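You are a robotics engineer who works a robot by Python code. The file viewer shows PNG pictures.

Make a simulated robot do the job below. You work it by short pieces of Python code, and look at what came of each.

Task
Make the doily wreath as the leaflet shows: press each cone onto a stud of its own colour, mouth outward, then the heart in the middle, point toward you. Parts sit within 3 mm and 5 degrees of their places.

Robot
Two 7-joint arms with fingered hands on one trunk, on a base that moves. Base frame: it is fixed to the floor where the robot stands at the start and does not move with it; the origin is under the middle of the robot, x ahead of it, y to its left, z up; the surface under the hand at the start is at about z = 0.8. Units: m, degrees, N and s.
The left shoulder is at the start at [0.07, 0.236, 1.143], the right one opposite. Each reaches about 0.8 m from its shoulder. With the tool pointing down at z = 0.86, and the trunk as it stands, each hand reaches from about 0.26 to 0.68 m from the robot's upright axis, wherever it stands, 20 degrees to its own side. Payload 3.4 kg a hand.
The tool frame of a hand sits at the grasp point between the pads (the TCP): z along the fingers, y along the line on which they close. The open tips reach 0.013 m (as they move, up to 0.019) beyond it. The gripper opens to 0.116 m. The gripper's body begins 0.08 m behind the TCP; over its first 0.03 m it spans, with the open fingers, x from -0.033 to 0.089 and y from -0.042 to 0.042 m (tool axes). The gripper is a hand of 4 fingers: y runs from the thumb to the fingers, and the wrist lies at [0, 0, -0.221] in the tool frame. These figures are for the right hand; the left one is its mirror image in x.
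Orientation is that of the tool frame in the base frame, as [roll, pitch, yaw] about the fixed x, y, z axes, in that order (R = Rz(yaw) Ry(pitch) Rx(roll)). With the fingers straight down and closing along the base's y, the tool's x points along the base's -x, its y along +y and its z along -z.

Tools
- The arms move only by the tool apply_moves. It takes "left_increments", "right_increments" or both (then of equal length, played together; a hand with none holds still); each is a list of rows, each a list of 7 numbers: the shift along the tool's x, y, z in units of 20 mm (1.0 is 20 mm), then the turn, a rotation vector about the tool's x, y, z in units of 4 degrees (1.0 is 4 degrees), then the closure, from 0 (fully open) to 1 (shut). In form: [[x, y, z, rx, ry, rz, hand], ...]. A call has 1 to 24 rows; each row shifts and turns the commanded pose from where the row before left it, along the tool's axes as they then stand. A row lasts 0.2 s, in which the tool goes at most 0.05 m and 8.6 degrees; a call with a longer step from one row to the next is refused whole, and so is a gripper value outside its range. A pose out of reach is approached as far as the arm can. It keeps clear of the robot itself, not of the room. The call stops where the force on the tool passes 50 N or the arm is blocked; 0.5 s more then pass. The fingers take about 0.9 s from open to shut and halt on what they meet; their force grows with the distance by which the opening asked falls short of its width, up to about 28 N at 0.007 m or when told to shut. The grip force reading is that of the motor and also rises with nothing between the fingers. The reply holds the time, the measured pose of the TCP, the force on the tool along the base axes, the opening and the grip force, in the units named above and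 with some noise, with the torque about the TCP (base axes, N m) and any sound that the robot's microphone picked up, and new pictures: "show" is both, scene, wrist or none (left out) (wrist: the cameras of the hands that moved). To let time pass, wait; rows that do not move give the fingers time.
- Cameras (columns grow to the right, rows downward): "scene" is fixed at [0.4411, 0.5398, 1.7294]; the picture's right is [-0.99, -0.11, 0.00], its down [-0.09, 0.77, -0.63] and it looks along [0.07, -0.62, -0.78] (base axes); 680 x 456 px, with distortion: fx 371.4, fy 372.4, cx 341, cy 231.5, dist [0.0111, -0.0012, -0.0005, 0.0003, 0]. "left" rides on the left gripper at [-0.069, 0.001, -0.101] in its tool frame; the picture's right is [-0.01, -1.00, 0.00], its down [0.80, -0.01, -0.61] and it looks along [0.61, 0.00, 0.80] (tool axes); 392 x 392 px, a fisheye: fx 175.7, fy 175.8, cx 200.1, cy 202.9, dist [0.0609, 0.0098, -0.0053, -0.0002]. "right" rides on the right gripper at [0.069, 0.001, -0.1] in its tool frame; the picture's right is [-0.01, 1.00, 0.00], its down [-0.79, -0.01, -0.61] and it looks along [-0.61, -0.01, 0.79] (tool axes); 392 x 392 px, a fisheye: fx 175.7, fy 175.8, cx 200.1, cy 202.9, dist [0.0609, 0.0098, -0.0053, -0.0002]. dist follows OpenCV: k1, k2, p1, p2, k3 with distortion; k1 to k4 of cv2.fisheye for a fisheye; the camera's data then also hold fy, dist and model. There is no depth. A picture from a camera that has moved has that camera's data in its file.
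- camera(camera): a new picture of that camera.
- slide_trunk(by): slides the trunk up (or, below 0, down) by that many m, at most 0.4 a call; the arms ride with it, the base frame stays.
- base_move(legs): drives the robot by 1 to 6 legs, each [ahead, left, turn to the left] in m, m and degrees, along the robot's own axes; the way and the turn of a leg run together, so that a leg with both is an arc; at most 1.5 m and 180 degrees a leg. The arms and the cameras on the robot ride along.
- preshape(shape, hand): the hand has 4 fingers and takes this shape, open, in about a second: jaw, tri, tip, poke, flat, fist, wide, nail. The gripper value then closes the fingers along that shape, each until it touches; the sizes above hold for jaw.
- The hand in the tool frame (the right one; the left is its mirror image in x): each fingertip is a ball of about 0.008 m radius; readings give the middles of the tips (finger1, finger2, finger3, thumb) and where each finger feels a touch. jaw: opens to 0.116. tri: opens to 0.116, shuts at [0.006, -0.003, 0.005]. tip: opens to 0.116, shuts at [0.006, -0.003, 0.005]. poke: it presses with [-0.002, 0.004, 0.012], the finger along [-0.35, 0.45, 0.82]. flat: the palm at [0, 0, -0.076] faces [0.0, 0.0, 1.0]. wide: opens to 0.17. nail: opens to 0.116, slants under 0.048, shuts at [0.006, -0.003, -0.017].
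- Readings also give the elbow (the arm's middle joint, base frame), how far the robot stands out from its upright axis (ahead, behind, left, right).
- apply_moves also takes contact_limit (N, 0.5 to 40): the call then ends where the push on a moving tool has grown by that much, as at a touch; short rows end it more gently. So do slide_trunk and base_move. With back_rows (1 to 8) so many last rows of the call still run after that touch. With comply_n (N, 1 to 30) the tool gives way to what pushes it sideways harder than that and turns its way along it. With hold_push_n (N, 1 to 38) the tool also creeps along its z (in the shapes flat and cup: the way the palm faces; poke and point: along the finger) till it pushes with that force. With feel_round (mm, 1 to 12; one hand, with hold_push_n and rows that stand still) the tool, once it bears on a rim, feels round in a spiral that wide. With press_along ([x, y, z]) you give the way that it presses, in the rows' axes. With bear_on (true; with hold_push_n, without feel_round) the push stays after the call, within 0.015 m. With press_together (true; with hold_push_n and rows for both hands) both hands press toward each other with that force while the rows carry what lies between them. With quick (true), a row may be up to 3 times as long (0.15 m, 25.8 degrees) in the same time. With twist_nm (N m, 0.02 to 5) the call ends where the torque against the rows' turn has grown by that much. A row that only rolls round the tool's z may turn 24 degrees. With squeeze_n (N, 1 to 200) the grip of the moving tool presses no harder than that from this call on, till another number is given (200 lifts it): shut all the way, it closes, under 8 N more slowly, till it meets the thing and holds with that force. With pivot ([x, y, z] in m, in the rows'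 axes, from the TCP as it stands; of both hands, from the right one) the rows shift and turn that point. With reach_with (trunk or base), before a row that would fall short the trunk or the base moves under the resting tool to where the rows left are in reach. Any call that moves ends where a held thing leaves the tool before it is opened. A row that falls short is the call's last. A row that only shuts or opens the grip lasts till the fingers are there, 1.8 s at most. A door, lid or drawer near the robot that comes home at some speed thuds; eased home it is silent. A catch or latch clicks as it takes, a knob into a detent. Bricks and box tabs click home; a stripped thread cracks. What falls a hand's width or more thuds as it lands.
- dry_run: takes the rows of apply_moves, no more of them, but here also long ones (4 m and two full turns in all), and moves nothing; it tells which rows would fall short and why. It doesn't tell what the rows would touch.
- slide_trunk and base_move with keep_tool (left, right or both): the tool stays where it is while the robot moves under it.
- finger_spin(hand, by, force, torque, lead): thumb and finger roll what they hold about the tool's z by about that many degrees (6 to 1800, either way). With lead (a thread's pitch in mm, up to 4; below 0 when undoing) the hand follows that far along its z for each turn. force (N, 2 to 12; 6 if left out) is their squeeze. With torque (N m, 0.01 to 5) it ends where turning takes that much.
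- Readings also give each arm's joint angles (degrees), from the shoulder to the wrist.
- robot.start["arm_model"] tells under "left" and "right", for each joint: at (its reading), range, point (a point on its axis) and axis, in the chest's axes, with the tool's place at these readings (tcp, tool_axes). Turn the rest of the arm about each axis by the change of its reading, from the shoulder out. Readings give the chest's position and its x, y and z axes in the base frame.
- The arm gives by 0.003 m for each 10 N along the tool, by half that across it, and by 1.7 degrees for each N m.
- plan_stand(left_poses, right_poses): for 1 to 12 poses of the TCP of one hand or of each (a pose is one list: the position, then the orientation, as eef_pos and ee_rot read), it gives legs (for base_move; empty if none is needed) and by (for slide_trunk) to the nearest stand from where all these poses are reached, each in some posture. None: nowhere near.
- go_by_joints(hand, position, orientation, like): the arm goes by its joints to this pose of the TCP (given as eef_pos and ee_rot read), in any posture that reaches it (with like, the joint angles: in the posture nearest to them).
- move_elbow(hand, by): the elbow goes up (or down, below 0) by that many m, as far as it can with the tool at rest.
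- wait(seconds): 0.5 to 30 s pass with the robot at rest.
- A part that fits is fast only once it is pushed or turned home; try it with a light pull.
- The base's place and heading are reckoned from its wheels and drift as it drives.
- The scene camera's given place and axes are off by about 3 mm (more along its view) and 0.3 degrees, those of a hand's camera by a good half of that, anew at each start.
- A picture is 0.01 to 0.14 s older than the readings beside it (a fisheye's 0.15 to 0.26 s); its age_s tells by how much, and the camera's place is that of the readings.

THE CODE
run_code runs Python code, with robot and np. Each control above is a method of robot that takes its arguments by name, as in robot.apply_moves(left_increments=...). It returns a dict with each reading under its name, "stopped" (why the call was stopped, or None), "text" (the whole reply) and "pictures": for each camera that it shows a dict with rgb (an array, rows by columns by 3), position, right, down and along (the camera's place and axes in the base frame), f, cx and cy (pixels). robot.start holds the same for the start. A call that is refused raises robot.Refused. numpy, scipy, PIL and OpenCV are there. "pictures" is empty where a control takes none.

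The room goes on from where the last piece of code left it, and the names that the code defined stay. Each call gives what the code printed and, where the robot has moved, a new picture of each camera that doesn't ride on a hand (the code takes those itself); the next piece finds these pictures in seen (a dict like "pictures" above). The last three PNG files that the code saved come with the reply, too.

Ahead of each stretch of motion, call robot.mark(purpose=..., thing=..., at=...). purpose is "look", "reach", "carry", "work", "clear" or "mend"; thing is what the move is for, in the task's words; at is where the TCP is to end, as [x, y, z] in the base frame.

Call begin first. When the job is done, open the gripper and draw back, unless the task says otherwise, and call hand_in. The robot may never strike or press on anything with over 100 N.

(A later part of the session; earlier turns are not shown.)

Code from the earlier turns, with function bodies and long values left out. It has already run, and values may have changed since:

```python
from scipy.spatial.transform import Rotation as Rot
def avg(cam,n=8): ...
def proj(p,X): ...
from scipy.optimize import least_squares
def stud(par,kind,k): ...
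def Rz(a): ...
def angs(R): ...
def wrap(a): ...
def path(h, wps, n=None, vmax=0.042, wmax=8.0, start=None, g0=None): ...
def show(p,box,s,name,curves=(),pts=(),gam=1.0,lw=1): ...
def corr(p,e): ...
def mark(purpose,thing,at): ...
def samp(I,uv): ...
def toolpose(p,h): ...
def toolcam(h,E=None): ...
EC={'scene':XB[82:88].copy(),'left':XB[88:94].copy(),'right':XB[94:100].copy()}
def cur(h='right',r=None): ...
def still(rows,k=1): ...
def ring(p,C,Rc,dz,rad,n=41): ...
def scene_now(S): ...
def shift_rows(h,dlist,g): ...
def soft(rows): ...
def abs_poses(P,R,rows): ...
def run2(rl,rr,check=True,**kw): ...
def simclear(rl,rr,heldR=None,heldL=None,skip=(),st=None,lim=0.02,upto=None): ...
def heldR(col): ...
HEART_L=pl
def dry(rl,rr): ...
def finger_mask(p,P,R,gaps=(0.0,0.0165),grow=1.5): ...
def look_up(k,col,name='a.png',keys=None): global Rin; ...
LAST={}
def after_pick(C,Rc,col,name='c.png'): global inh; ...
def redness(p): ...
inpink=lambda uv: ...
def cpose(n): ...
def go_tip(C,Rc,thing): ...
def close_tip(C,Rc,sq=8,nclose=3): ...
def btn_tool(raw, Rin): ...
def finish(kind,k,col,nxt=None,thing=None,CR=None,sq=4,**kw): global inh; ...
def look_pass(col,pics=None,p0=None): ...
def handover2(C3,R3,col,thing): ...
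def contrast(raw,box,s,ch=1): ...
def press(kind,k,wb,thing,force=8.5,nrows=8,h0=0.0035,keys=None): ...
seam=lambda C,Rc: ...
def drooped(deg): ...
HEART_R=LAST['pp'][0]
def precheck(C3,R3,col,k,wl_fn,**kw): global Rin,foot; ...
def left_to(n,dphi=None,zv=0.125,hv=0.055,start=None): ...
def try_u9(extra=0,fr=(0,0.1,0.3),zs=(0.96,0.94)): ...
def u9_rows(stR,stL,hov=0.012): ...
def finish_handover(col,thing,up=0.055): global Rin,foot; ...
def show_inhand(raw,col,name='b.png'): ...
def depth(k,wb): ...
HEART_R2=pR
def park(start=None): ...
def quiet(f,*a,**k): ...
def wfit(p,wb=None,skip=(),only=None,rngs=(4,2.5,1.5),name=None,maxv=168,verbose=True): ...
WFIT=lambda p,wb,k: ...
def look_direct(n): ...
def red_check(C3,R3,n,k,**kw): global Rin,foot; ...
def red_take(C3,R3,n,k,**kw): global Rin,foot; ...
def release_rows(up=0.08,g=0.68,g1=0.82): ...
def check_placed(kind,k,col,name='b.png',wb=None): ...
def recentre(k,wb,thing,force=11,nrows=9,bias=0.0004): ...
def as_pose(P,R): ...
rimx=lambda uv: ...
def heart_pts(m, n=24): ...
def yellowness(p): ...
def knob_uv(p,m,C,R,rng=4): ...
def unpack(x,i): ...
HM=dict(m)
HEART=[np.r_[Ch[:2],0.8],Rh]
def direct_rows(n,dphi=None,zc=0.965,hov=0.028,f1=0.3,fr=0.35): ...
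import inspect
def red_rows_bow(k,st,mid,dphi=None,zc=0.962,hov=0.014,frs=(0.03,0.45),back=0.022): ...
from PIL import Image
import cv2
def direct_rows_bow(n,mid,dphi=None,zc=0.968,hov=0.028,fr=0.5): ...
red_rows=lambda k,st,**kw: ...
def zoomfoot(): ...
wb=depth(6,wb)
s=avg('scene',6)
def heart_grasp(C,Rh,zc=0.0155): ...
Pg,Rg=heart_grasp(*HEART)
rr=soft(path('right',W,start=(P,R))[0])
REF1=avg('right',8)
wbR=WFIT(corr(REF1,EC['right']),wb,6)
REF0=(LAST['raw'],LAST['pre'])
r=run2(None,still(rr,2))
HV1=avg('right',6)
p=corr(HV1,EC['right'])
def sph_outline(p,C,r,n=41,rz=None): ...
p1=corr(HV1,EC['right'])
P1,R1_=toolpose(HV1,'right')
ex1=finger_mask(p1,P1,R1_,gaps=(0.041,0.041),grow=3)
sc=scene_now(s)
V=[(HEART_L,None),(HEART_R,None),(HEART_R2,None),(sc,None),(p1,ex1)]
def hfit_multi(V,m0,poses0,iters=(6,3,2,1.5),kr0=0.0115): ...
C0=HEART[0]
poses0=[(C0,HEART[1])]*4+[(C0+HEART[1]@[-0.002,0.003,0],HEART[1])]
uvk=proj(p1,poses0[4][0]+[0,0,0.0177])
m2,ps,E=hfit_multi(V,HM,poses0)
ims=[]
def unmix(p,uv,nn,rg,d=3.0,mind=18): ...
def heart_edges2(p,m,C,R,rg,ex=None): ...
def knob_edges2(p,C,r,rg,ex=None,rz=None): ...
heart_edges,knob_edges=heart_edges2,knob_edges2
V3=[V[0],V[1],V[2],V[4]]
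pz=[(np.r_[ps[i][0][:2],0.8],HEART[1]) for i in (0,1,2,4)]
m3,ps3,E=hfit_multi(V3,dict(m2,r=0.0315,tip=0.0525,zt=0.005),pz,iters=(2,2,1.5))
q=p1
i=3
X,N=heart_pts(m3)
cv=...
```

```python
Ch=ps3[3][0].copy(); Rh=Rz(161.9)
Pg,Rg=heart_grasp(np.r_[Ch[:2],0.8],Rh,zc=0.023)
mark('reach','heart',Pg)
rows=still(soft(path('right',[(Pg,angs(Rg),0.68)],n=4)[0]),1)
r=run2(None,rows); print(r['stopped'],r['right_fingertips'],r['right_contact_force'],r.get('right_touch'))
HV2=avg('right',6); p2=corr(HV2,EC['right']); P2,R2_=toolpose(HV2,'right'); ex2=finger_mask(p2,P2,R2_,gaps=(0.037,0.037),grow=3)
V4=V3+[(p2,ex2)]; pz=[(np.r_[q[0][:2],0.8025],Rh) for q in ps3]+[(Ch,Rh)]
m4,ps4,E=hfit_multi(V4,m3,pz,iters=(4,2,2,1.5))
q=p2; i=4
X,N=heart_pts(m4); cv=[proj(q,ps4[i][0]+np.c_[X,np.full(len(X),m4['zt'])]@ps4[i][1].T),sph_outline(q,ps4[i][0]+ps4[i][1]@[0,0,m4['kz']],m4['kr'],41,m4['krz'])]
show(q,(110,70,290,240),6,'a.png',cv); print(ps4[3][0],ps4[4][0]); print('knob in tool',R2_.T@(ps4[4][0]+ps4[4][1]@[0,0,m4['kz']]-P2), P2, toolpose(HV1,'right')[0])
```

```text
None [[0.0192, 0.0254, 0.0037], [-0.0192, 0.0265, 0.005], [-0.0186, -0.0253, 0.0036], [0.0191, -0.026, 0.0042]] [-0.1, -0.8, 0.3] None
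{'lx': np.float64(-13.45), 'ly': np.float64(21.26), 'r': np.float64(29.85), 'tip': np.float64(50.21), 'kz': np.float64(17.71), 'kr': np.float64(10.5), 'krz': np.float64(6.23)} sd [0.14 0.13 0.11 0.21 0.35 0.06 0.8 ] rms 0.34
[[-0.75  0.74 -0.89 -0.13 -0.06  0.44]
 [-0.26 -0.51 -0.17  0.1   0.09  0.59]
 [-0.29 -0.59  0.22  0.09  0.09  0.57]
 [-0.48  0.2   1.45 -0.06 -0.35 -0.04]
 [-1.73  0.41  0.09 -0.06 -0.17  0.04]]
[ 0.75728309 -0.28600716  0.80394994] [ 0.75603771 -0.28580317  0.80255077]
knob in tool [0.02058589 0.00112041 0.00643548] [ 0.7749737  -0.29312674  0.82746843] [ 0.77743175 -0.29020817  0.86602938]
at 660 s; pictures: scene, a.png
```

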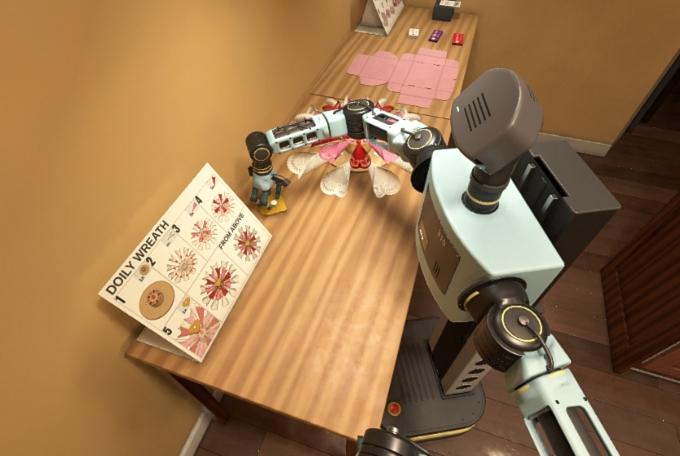

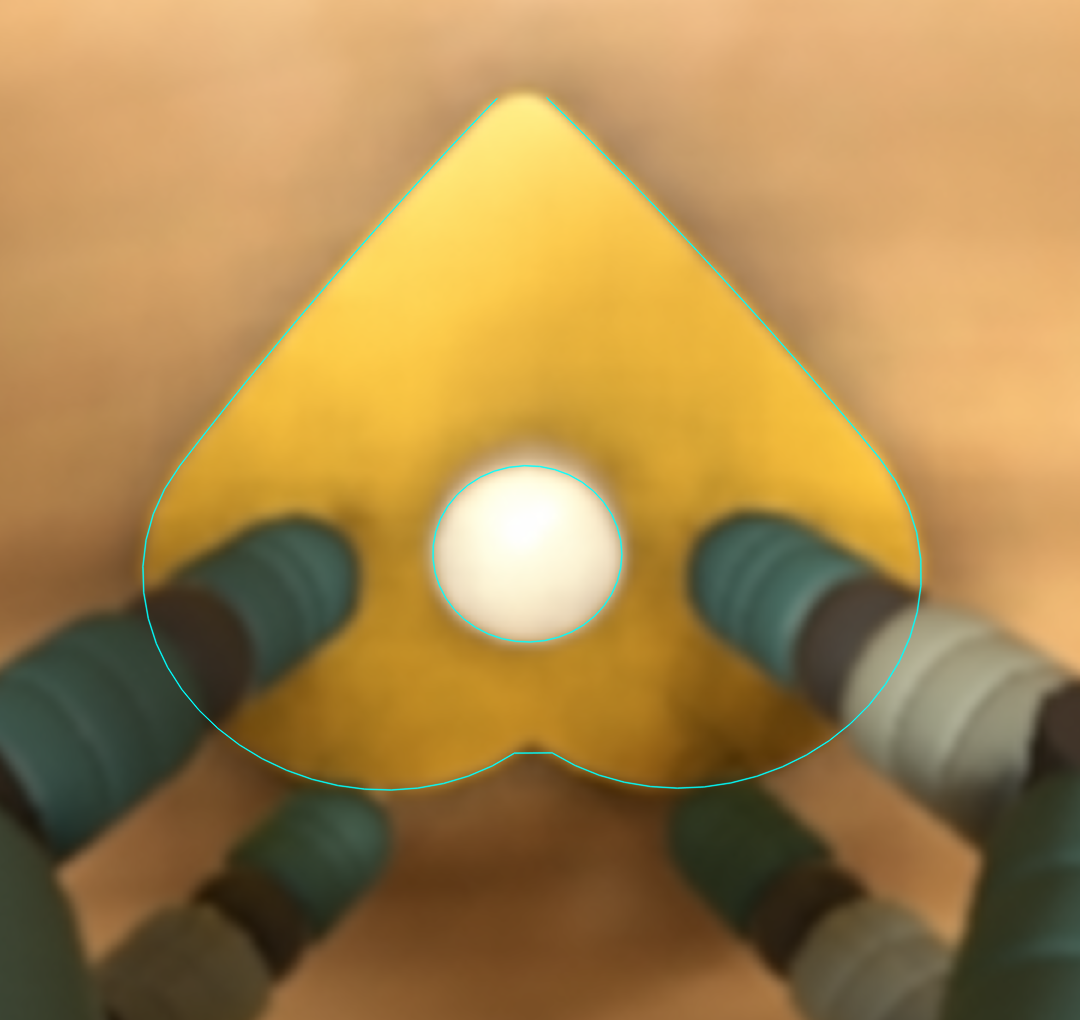

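```python
def knob_edges3(p,C,r,rg,ex=None,rz=None):
    v=C-p['position']; D=np.linalg.norm(v); v/=D; a=np.cross(v,[1,0,0]); a/=np.linalg.norm(a); b=np.cross(v,a); t=np.linspace(0,2*np.pi,33)[:-1]
    nz=(-v*r/D+np.outer(np.cos(t),a)+np.outer(np.sin(t),b))[:,2]
    uv=sph_outline(p,C,r,33)[:-1]; nn=uv-uv.mean(0); nn/=np.linalg.norm(nn,axis=1)[:,None]
    I=p['rgb'].astype(np.float32); Q=dict(p); ratio=(I[...,2]/np.maximum(I[...,0],1)*255)[...,None]; Q['rgb']=np.repeat(ratio,3,2)
    ok,q,nn=unmix(Q if USE_RATIO else p,uv,nn,rg,d=2.5)
    if not USE_RATIO: ok&=nz>-0.05
    if ex is not None: ok&=~ex(uv)
    return ok,q,nn
_so=sph_outline
def sph_outline(p,C,r,n=41,rz=None): return _so(p,C,r,n,None)
knob_edges=knob_edges3
_hm=inspect.getsource(hfit_multi).replace("out.append(x[7+6*i:13+6*i]/[8,8,1.0,0.3,0.3,5])","out.append(x[7+6*i:13+6*i]/[8,8,1.0,0.3,0.3,5]); out.append([x[6]-x[5]])")
exec(_hm)
for USE_RATIO in (False,True):
    m5,ps5,E=hfit_multi(V4,m4,[(np.r_[q[0][:2],0.8025],Rh) for q in ps4],iters=(2,2,1.5))
    print('knob in tool',(R2_.T@(ps5[4][0]+ps5[4][1]@[0,0,m5['kz']]-P2)).round(4),'plate top centre in tool',(R2_.T@(ps5[4][0]+ps5[4][1]@[0,0,m5['zt']]-P2)).round(4))
X,N=heart_pts(m5); q=p2; i=4; cv=[proj(q,ps5[i][0]+np.c_[X,np.full(len(X),m5['zt'])]@ps5[i][1].T),sph_outline(q,ps5[i][0]+ps5[i][1]@[0,0,m5['kz']],m5['kr'])]
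show(q,(160,130,240,195),12,'a.png',cv)
```

```text
{'lx': np.float64(-13.47), 'ly': np.float64(21.26), 'r': np.float64(29.85), 'tip': np.float64(50.21), 'kz': np.float64(16.01), 'kr': np.float64(10.58), 'krz': np.float64(10.58)} sd [0.15 0.13 0.11 0.22 0.45 0.09 0.46] rms 0.32
[[-0.03  0.02 -0.95 -0.2  -0.14  0.39]
 [-0.02  0.02 -0.15  0.02  0.06  0.57]
 [-0.04  0.01  0.24  0.04  0.03  0.57]
 [ 0.    0.    1.64  0.04 -0.04 -0.03]
 [-0.   -0.    0.05 -0.03 -0.14  0.04]]
knob in tool [0.0206 0.0011 0.0081] plate top centre in tool [0.021  0.0012 0.0191]
{'lx': np.float64(-13.28), 'ly': np.float64(21.26), 'r': np.float64(29.85), 'tip': np.float64(50.39), 'kz': np.float64(15.8), 'kr': np.float64(11.03), 'krz': np.float64(11.03)} sd [0.14 0.13 0.11 0.21 0.35 0.05 0.45] rms 0.38
[[ 0.2  -0.1  -1.03 -0.15 -0.1   0.45]
 [ 0.13 -0.06 -0.06  0.03  0.04  0.58]
 [ 0.15 -0.07  0.29  0.07  0.07  0.58]
 [ 0.2  -0.05  1.55 -0.04 -0.05 -0.05]
 [ 0.18 -0.06 -0.15 -0.11 -0.42  0.04]]
knob in tool [0.0205 0.0011 0.0086] plate top centre in tool [0.0209 0.0012 0.0193]
at 660 s; pictures: a.png
```

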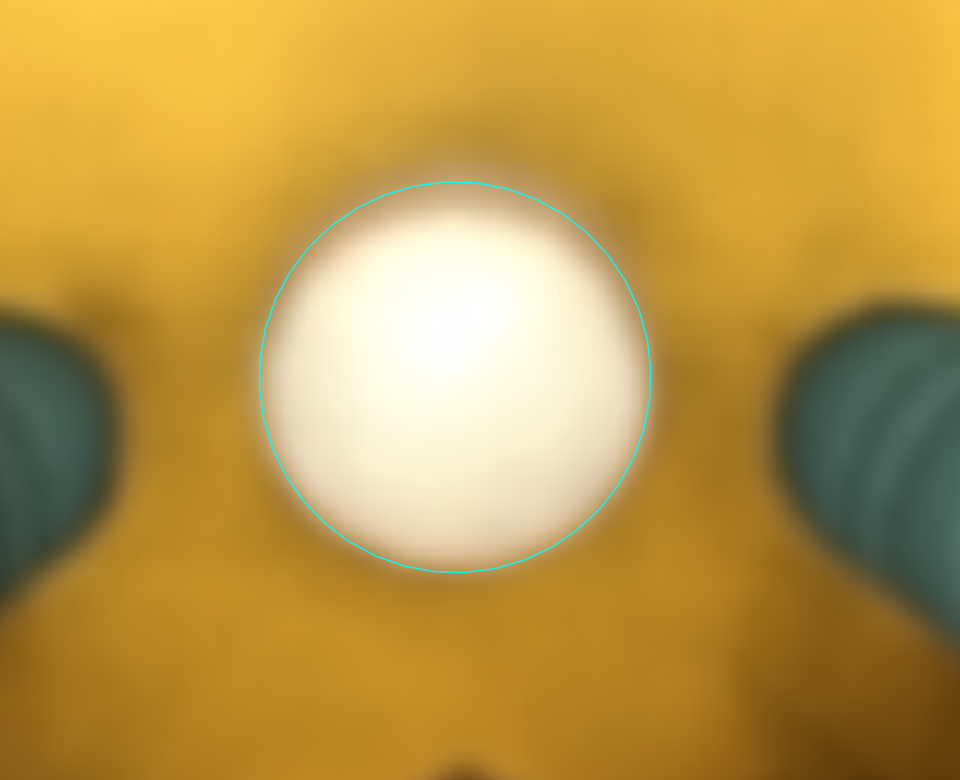

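```python
HM=dict(m5); USE_RATIO=True
e=np.array([0.0013,0.0001,0.0050]); P,R=cur('right'); mark('reach','heart',P+R@e)
rows=[[*map(float,e/0.02*0.7),0,0,0,0.69],[*map(float,e/0.02*0.3),0,0,0,0.71]]+[[0,0,0,0,0,0,1.0]]*3
r=run2(None,rows,check=False,squeeze_n=14)
print(r['stopped'],'gf',r['right_grip_force'],r['right_fingertips'],r.get('right_touch'),r['right_contact_force'])
def hfit1(raw,C,Rh_,prior=(4,4,1.0,0.5,0.5,4),gaps=(0.022,0.0),iters=(4,2,1.5),name='a.png',box=(110,70,290,240),z=6,useknob=True):
    # heart pose in the tool frame; C,Rh_: start values in the tool frame
    tc=toolcam('right'); tc['rgb']=raw['rgb']; tc.pop('_lab',None); ex=finger_mask(tc,np.zeros(3),np.eye(3),gaps=gaps,grow=3); m=HM; x=np.zeros(6)
    X,N=heart_pts(m); X3=np.c_[X,np.full(len(X),m['zt'])]; K=C+Rh_@[0,0,m['kz']]
    def un(x):
        Rn=Rot.from_rotvec(np.radians(x[3:])).as_matrix()@Rh_; return K+x[:3]*1e-3-Rn@[0,0,m['kz']],Rn
    for rg in iters:
        c,Rn=un(x); ok,q,nn=heart_edges(tc,m,c,Rn,rg,ex); ok2,q2,n2=knob_edges(tc,c+Rn@[0,0,m['kz']],m['kr'],min(rg,3),ex); ok2&=useknob
        def res(x):
            c,Rn=un(x); return np.r_[((proj(tc,c+X3@Rn.T)-q)*nn).sum(1)[ok]/0.35,((sph_outline(tc,c+Rn@[0,0,m['kz']],m['kr'],33)[:-1]-q2)*n2).sum(1)[ok2]/0.35,x/prior]
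        so=least_squares(res,x,loss='cauchy'); x=so.x
    c,Rn=un(x); print('heart fit',x.round(2),'n',ok.sum(),ok2.sum(),'med',np.median(np.abs(so.fun)).round(2),'knob',(c+Rn@[0,0,m['kz']]).round(4),'top centre',(c+Rn@[0,0,m['zt']]).round(4))
    if name: show(tc,box,z,name,[proj(tc,c+X3@Rn.T),sph_outline(tc,c+Rn@[0,0,m['kz']],m['kr'])],pts=np.r_[q[ok],q2[ok2]])
    return c,Rn
HV3=avg('right',6); P3,R3_=toolpose(HV3,'right'); print(P3-P2)
cin,Hin=hfit1(HV3,R2_.T@(ps5[4][0]-P2)-e,R3_.T@Rz(161.9),prior=(3,3,2,1,1,3))
print('heart in base',P3+R3_@cin,Rot.from_matrix(R3_@Hin).as_euler('ZYX',degrees=True))
```

```text
None gf 14.1 [[0.0186, 0.0178, 0.0039], [-0.019, 0.0099, 0.0027], [-0.0187, -0.0096, 0.0027], [0.0195, -0.0151, 0.0039]] [[0.0202, 0.0137, 0.0081], None, None, [0.0201, -0.0126, 0.0071]] [-0.3, -0.9, 3.6]
[-0.00060799  0.0014536  -0.00376762]
heart fit [-0.47  0.94  0.72  0.33 -0.96 -0.12] n 55 25 med 0.36 knob [0.0187 0.002  0.0043] top centre [0.0189 0.002  0.0151]
heart in base [ 0.75759787 -0.28426662  0.80294076] [162.0153572   0.9555335   0.3289889]
at 662 s; pictures: scene, a.png
```

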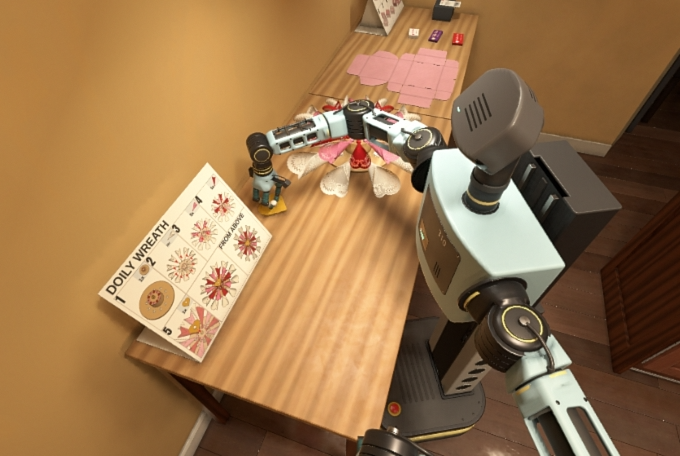

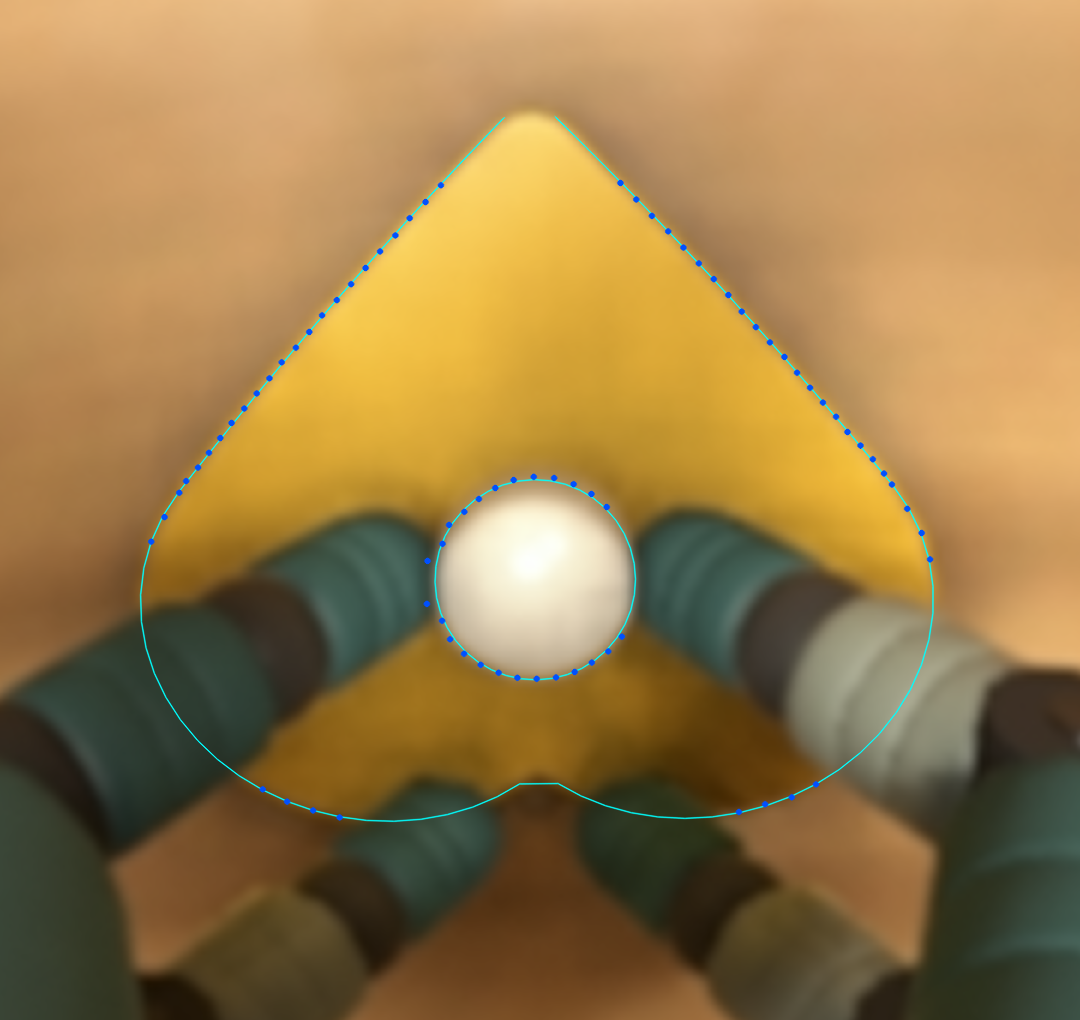

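```python
q=robot.camera(camera='right'); print([k for k in q.keys()]); print(q['text'][:1500])
```

```text
['stopped', 'text', 'taken', 'pictures']
taken
at 662 s; pictures: none, as the robot has not moved
```

```python
hr=heldR('r'); print(type(hr),[np.shape(a) for a in hr])
ZTOP=0.0125; ZUND=0.023
kk=cin+Hin@[0,0,HM['zt']]; tc=toolcam('right'); sc_=(ZTOP-tc['position'][2])/(kk[2]-tc['position'][2]); print('scale',sc_)
HM0=dict(HM)
for k_ in ('lx','ly','r','tip','kr','krz'): HM[k_]=HM0[k_]*sc_
HM['zt']=0.0105; HM['kz']=HM['zt']+(HM0['kz']-HM0['zt'])*sc_
Hin=R3_.T@Rz(162.0); top=tc['position']+(kk-tc['position'])*sc_; cin=top-Hin@[0,0,HM['zt']]
cin,Hin=hfit1(HV3,cin,Hin,prior=(3,3,0.3,0.3,0.3,3),name=None); print('socket in tool',cin)
def heart_pose(wb,h):
    Rt=Rz(wb[2])@Hin.T; return stud(wb,'c',0)+[0,0,h]-Rt@cin,Rt
Ph,Rt=heart_pose(wbR,0.013); print(Ph,angs(Rt))
X,N=heart_pts(HM); HXp=np.r_[np.c_[X*0.9,np.full(len(X),0.005)],np.c_[X[::3]*0.5,np.full(len(X[::3]),0.005)]]
heldH=(cin+HXp@Hin.T,np.full(len(HXp),0.006))
P,R=cur('right'); a0=angs(R); a1=angs(Rt); dR=wrap(a1[0]-a0[0]); dv=Ph-P; dv[2]=0; L=np.linalg.norm(dv); dv/=L
W=[(P+[0,0,0.012],a0,1.0,0),(P+[0,0,0.075]+0.02*dv,a0,1.0,0),(np.r_[(P+0.36*L*dv)[:2],0.972],[a0[0]+0.4*dR,a0[1],0],1.0,0.4*dR),(np.r_[(Ph-0.035*dv)[:2],0.968],a1,1.0,0.6*dR),(Ph+[0,0,0.022]-0.002*dv,a1,1.0,0),(Ph,a1,1.0,0)]
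rr=soft(path('right',W,start=(P,R),vmax=0.038)[0]); print(len(rr),np.round(np.linalg.norm(np.array(rr)[:,:3],axis=1)*20))
b=simclear(None,rr,heldR=heldH,lim=0.03); print(dry(None,rr))
```

```text
<class 'tuple'> [(), (3,), (3, 3)]
scale 0.9779812973188985
heart fit [ 0.17  0.04 -0.01  0.22 -0.93 -0.03] n 55 25 med 0.36 knob [0.0198 0.002  0.0019] top centre [0.02   0.002  0.0125]
socket in tool [0.02019988 0.00198165 0.02299078]
[ 0.5202878  -0.63040413  0.9183765 ] [168.00974632  -1.16969116  -0.01094781]
18 [14. 22. 29. 34. 37. 38. 38. 38. 38. 38. 38. 38. 37. 34. 29. 22.  9.  4.]
Traceback (most recent call last):
  File "code182", line 17, in <module>
    b=simclear(None,rr,heldR=heldH,lim=0.03); print(dry(None,rr))
  File "code16", line 23, in mod
    def mod(n): return CM['w' if n[0]=='w' else 's']
                                 ^^^^^^^^^
ValueError: The truth value of an array with more than one element is ambiguous. Use a.any() or a.all()
at 662 s; pictures: none, as the robot has not moved
```

```python
b=simclear(None,rr,lim=0.04)
A=abs_poses(*cur('right'),rr); cc=stud(wbR,'c',0)
def env(X):
    r_=np.hypot(*(X[:,:2]-cc[:2]).T); return np.interp(r_,[0,0.012,0.013,0.055,0.15,0.21,0.215,0.26,0.265],[0.886,0.886,0.875,0.877,0.935,0.935,0.89,0.89,0.80])
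Xu=cin+np.r_[np.c_[X,np.zeros(len(X))],[[0,0,0]]]@Hin.T
out=[]
prev=cur('right')
for a in A:
    for f_ in (0.5,1):
        Pq=prev[0]+(a[0]-prev[0])*f_; Xw=Pq+Xu@a[1].T; out.append(round((Xw[:,2]-env(Xw)).min()*1e3))
    prev=a
print(out); print(dry(None,rr))
```

```text
rows 18 clearances mm: {'right/post': (21, 17.7), 'right/u5': (38, 17.7), 'right/u4': (39, 17.7), 'right/u6': (39, 17.7)}
[6, 13, 24, 35, 48, 62, 76, 90, 102, 114, 123, 133, 139, 55, 56, 50, 13, 13, 13, 12, 12, 12, 12, 12, 18, 29, 39, 48, 48, 43, 33, 23, 18, 13, 11, 9]
every row is in reach
True
at 662 s; pictures: scene
```

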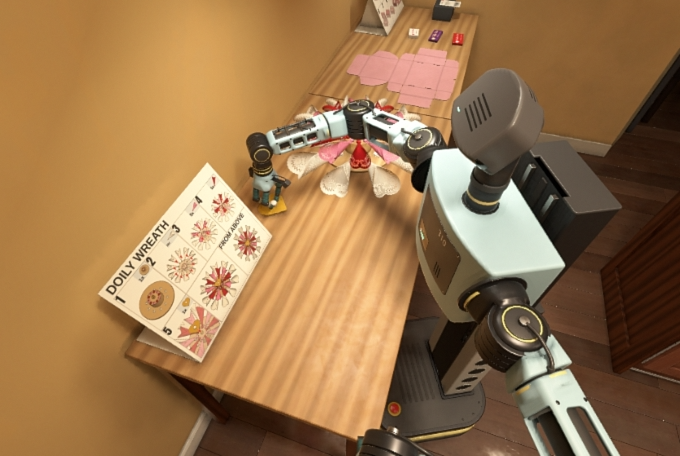

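```python
def holding(r):
    t=r.get('right_touch'); return bool(t) and t[0] is not None and t[3] is not None
W=[(P+[0,0,0.012],a0,1.0,0),(P+[0,0,0.08]+0.018*dv,a0,1.0,0),(np.r_[(P+0.34*L*dv)[:2],0.984],[a0[0]+0.4*dR,a0[1],0],1.0,0.4*dR),(np.r_[(Ph-0.04*dv)[:2],0.976],a1,1.0,0.6*dR),(Ph+[0,0,0.022]-0.002*dv,a1,1.0,0),(Ph,a1,1.0,0)]
rr=soft(path('right',W,start=(P,R),vmax=0.038)[0])
mark('carry','heart',Ph-[0,0,0.013]); r=run2(None,still(rr,2)); print(r['stopped'],'gf',r['right_grip_force'],r['right_fingertips'],r.get('right_touch'),r['right_contact_force'],r['right_joint angles'])
HV4=avg('right',6); P4,R4_=toolpose(HV4,'right'); p4=corr(HV4,EC['right'])
c4,Hin4=hfit1(HV4,cin,Hin,prior=(3,3,0.5,2,2,3),name='a.png'); print(c4,angs(R4_))
cv=[ring(p4,stud(wbR,'u',k),np.eye(3),0,0.0095) for k in range(10)]+[ring(p4,stud(wbR,'w',k),np.eye(3),0,0.0095) for k in range(10)]
show(p4,(70,30,330,250),5,'b.png',cv)
```

```text
None gf 6.6 [[0.0183, 0.0169, 0.004], [-0.0198, 0.0073, 0.0023], [-0.0189, -0.0061, 0.0023], [0.0195, -0.0146, 0.0044]] [[0.0176, 0.012, 0.0053], None, None, [0.0182, -0.0097, 0.005]] [-0.2, -0.1, -0.3] [72.3, 121.9, -85.9, 80.4, 101.2, -79.7, -105.2]
heart fit [-0.85  0.27  0.29 -1.38  0.61  0.13] n 55 26 med 0.5 knob [0.0189 0.0023 0.0022] top centre [0.0192 0.0025 0.0128]
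[0.01957427 0.00275638 0.02326725] [167.81580477  -1.15044316  -0.03961762]
at 667 s; pictures: scene, a.png, b.png
```

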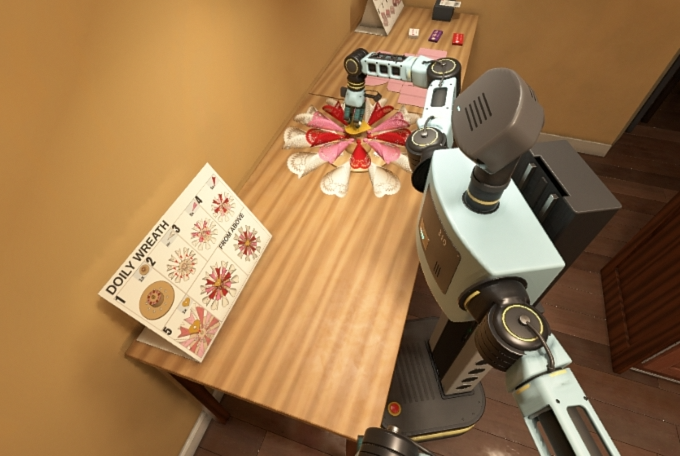

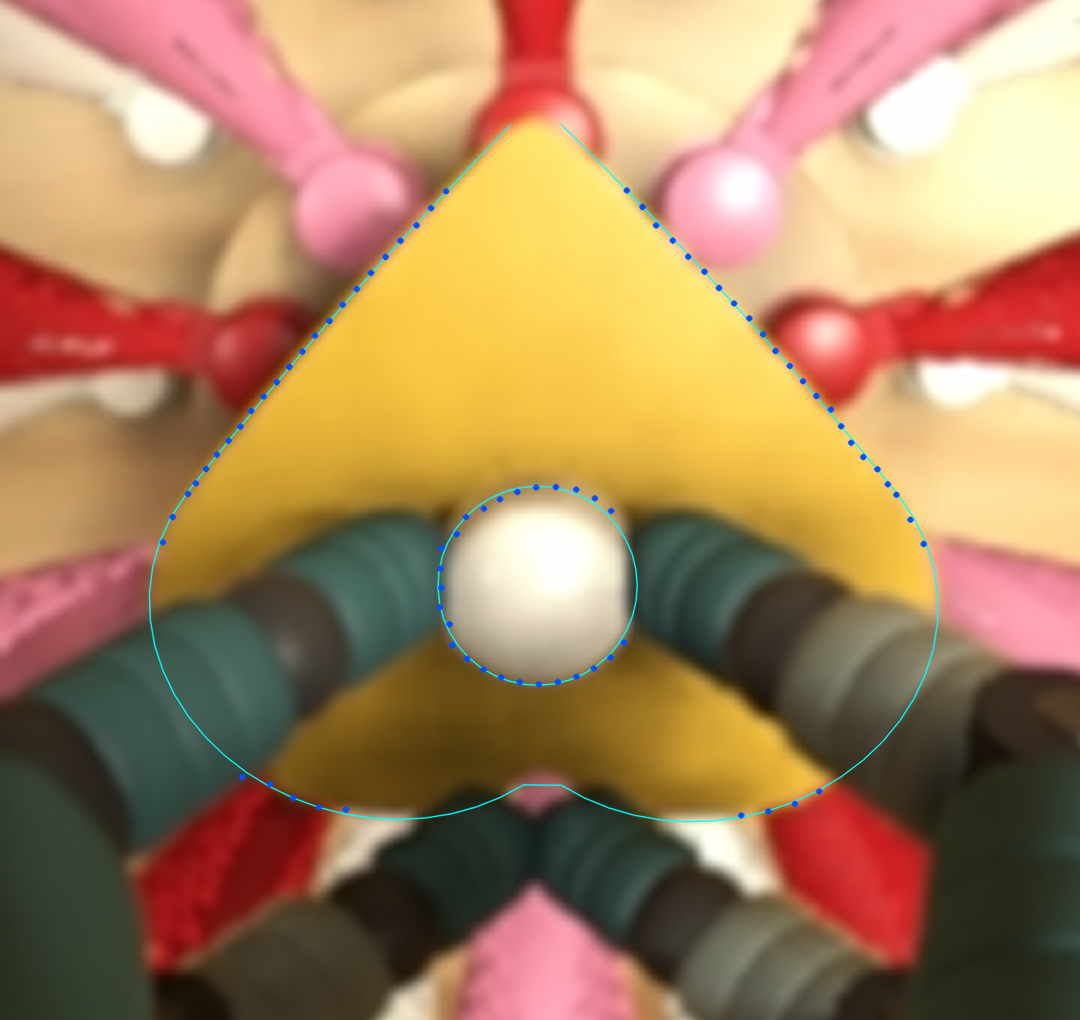

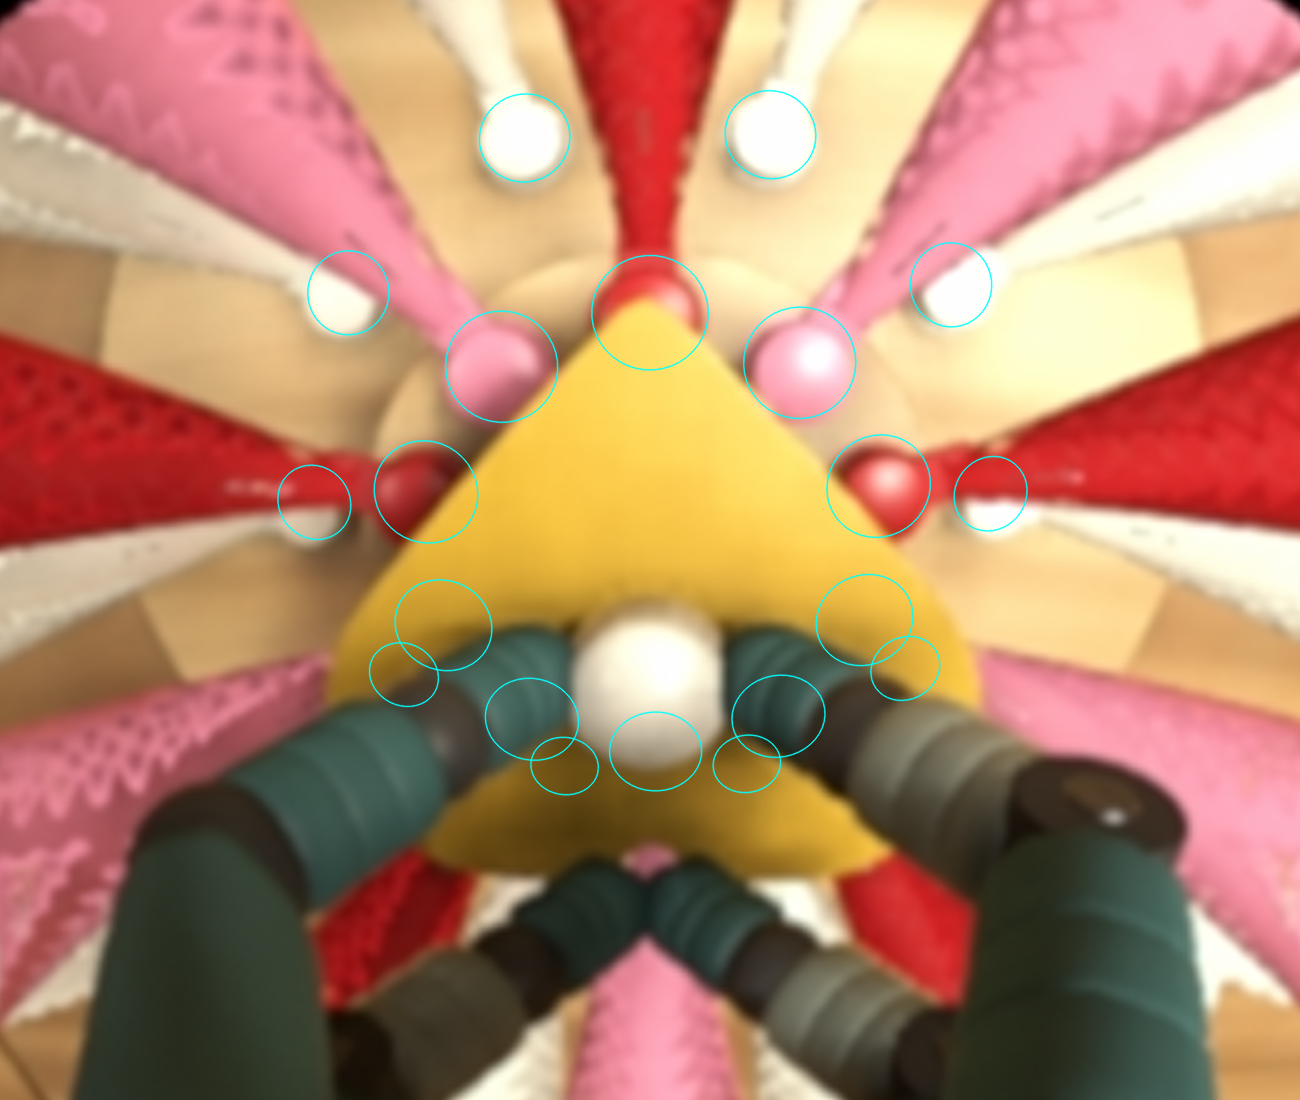

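```python
from matplotlib.path import Path as MPath
```

```text
Traceback (most recent call last):
  File "code185", line 1, in <module>
    from matplotlib.path import Path as MPath
ModuleNotFoundError: No module named 'matplotlib'
at 667 s; pictures: none, as the robot has not moved
```

```python
def heart_mask(c,Hn,grow=3.0):
    X,N=heart_pts(HM); tc=toolcam('right'); poly=proj(tc,c+np.c_[X,np.full(len(X),HM['zt'])]@Hn.T).astype(np.float32)
    return lambda uv:np.array([cv2.pointPolygonTest(poly,(float(a),float(b)),True)>-grow for a,b in uv])
def sil(p,S,par,n=36):
    # silhouette of disc + button dome: support function in the image
    rd,rb,hb=par; o1=ring(p,S,np.eye(3),0,rd,73); o2=np.r_[ring(p,S,np.eye(3),hb,rb,73),ring(p,S,np.eye(3),hb+0.003,rb*0.82,73)]
    t=np.linspace(0,2*np.pi,n,endpoint=False); nn=np.c_[np.cos(t),np.sin(t)]; o=np.r_[o1,o2]; i=(o@nn.T).argmax(0); return o[i],nn,i<73
def wfit2(p,wb0,ks,ex=None,par=(0.0092,0.0082,0.007),free=False,name=None,sig=(4,4,3,0.5,0.25,0.25),box=(110,40,290,170)):
    x=np.zeros(9); c0=stud(wb0,'c',0); c0[2]=wb0[6]
    def S(x,k): return c0+x[:3]*1e-3+Rot.from_rotvec(np.radians([x[4],x[5],x[3]])).as_matrix()@(stud(wb0,'u',k)-c0)
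    pr=lambda x:np.array(par)+x[6:9]*1e-3
    for rg in (3,2,1.5):
        E=[]
        for k in ks:
            uv,nn,isd=sil(p,S(x,k),pr(x)); ok,q,_=unmix(p,uv,nn,rg,d=2.5,mind=25)
            s0=proj(p,S(x,k)[None])[0]; out=proj(p,(S(x,k)+(S(x,k)-c0)*0.25+[0,0,0.006])[None])[0]-s0; out/=np.linalg.norm(out); ok&=(nn@out)<0.55
            if ex is not None: ok&=~ex(uv)
            E.append((ok,q,nn))
        def res(x):
            return np.r_[np.concatenate([((sil(p,S(x,k),pr(x))[0]-q)*nn).sum(1)[ok]/0.35 for k,(ok,q,nn) in zip(ks,E)]),x[:6]/sig,x[6:]/([1,1,3] if free else [0.2,0.2,0.3])]
        so=least_squares(res,x,loss='cauchy',diff_step=None,x_scale=1.0,jac='3-point'); x=so.x
    post=c0+x[:3]*1e-3+Rot.from_rotvec(np.radians([x[4],x[5],x[3]])).as_matrix()@[0,0,wb0[7]-wb0[6]]
    print('wfit2',x.round(2),'n',sum(e[0].sum() for e in E),'med',np.median(np.abs(so.fun)).round(2),'post',post.round(4))
    if name: show(p,box,7,name,[np.r_[sil(p,S(x,k),pr(x))[0],sil(p,S(x,k),pr(x))[0][:1]] for k in ks],pts=np.concatenate([q[ok] for ok,q,nn in E]))
    w=np.array(wb0); w[:2]=post[:2]; w[2]+=x[3]; w[[4,6,7]]+=x[2]*1e-3; return w,x
for raw in (REF1,)+REF0:
    pp=corr(raw,EC['right']); w0=WFIT(pp,wbR,6); print(stud(w0,'c',0).round(4))
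    w,x=wfit2(pp,w0,[7,8,9,0,1,2,3,4,5],free=True,name='b.png')
    w,x=wfit2(pp,w0,[9,0,1,2,3],par=np.array((0.0092,0.0082,0.007))+x[6:]*1e-3)
ex4=heart_mask(c4,Hin4)
w4,x=wfit2(p4,wbR,[8,9,0,1,2],ex=ex4,name='a.png')
print('post in tool',(R4_.T@(stud(w4,'c',0)-P4)).round(4))
```

```text
wfit [-0.    0.    0.18  0.01 -0.56  0.05] n 237 rms 0.58
[ 0.5014 -0.6244  0.8822]
wfit2 [-0.17 -0.04  7.3   0.05  0.03 -0.06 -1.39 -1.3  -0.94] n 208 med 0.73 post [ 0.5012 -0.6244  0.8895]
wfit2 [-0.41 -0.11  5.77  0.28 -0.03 -0.02 -0.08 -0.06 -0.02] n 119 med 0.58 post [ 0.501  -0.6245  0.8879]
wfit [ 0.03  1.79  0.55 -0.   -0.57 -0.17] n 234 rms 1.0
[ 0.5014 -0.6226  0.8825]
wfit2 [ 0.03  0.18 -1.78  0.1   0.17 -0.04 -0.24 -0.11  0.73] n 209 med 0.83 post [ 0.5015 -0.6224  0.8808]
wfit2 [ -0.37   0.   -28.59   0.37  -0.11   0.07  -6.85  -0.31  27.06] n 123 med 0.71 post [ 0.5011 -0.6225  0.8539]
wfit [ 1.14 -0.23 -0.34 -0.02 -0.46 -0.13] n 227 rms 1.0
[ 0.5025 -0.6246  0.8816]
wfit2 [-0.06  0.28 -1.7   0.23  0.18 -0.02 -0.33 -0.29  1.49] n 208 med 0.77 post [ 0.5025 -0.6244  0.8799]
wfit2 [-0.14  0.16 -4.47  0.29 -0.08  0.05 -0.64 -0.    2.41] n 116 med 0.83 post [ 0.5024 -0.6244  0.8772]
wfit2 [ 0.96 -0.64 -0.07 -0.32  0.03 -0.02  0.14 -0.56 -0.03] n 47 med 0.27 post [ 0.5024 -0.625   0.8819]
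post in tool [0.0194 0.0027 0.0358]
at 667 s; pictures: b.png, a.png
```

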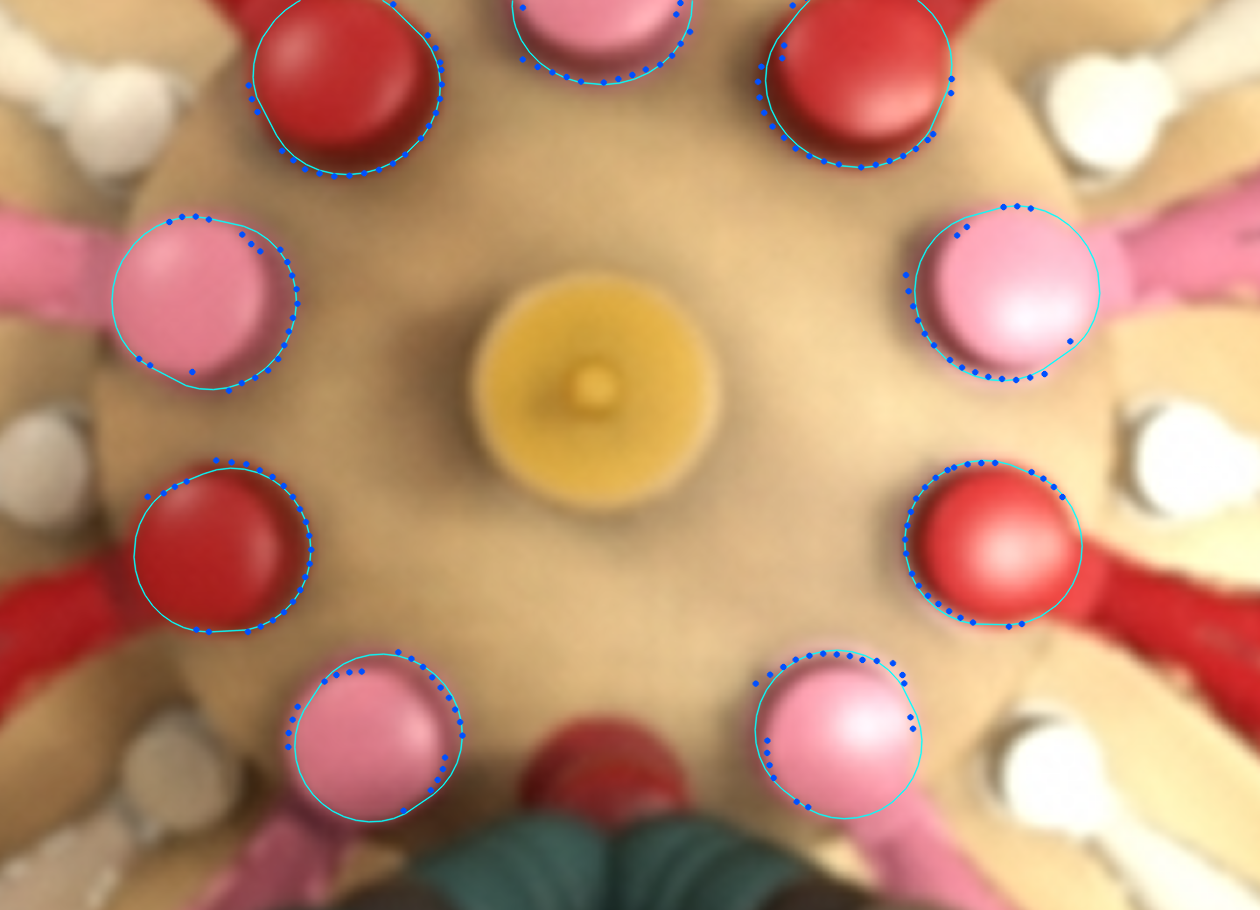

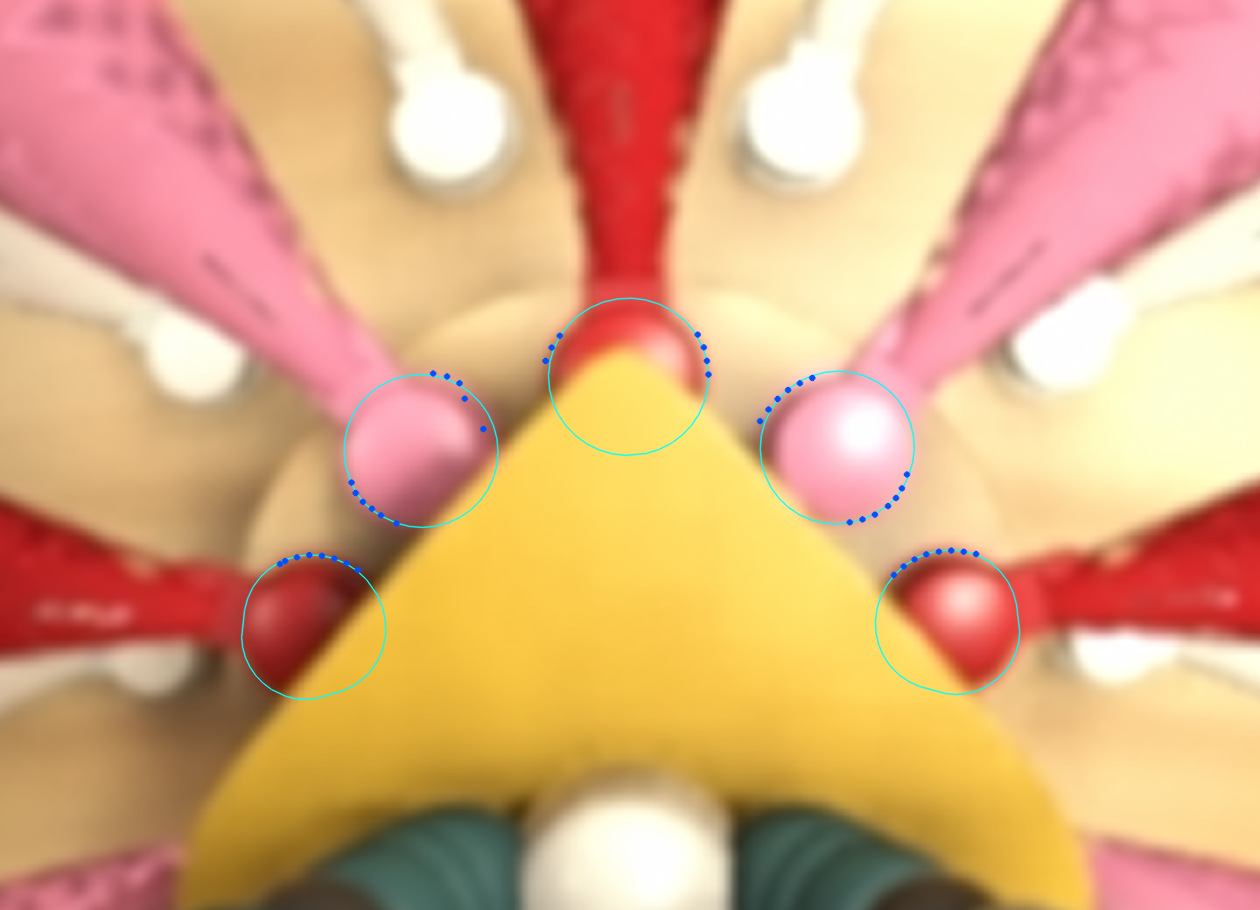

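```python
SOCK=np.array([0.0189,0.0025,0.0238])
def hlook(w0,name='a.png',n=3):
    raw=avg('right',n); P,R=toolpose(raw,'right'); p=corr(raw,EC['right']); c,Hn=hfit1(raw,c4,Hin4,prior=(3,3,0.5,2,2,3),name='b.png' if name else None)
    w,x=wfit2(p,w0,[8,9,0,1,2],ex=heart_mask(c,Hn),name=name); sk=SOCK+(c+Hn@[0,0,0.008])-(c4+Hin4@[0,0,0.008]); e=stud(w,'c',0)-(P+R@sk)
    print('post-socket mm',(e*1e3).round(1),'post in tool',(R.T@(stud(w,'c',0)-P)).round(4),'heart yaw,pitch,roll',Rot.from_matrix(R@Hn).as_euler('ZYX',degrees=True).round(1),'wreath',round(w[2],1)); LAST['raw']=raw; return w,e
e=stud(w4,'c',0)-(P4+R4_@SOCK); print(e)
P,R=cur('right'); mark('carry','heart',P+e)
d_=np.array([e[0],e[1],e[2]+0.007]); r=run2(None,shift_rows('right',[d_*0.6,d_*0.4,d_*0],1.0),check=False); print(r['stopped'],r['right_grip_force'],r['right_fingertips'],r.get('right_touch'),r['right_contact_force'])
w5,e=hlook(w4)
```

```text
[-0.00017427  0.00023721 -0.01202215]
None 6.2 [[0.0183, 0.0169, 0.004], [-0.0198, 0.0073, 0.0023], [-0.0189, -0.0061, 0.0023], [0.0195, -0.0146, 0.0044]] [[0.0172, 0.0122, 0.0045], None, None, [0.017, -0.0078, 0.0051]] [-0.3, -0.2, -0.9]
heart fit [ 0.01  0.07 -0.01  0.57 -0.24 -0.06] n 55 26 med 0.39 knob [0.0189 0.0023 0.0022] top centre [0.0192 0.0025 0.0128]
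wfit2 [-0.92 -0.71  0.29  0.01  0.06 -0.01  0.14 -0.48 -0.05] n 51 med 0.39 post [ 0.5014 -0.6257  0.8822]
post-socket mm [-1.  -1.1 -7. ] post in tool [0.0197 0.0011 0.0307] heart yaw,pitch,roll [167.7  -0.4  -0.8] wreath 167.7
at 668 s; pictures: scene, b.png, a.png
```

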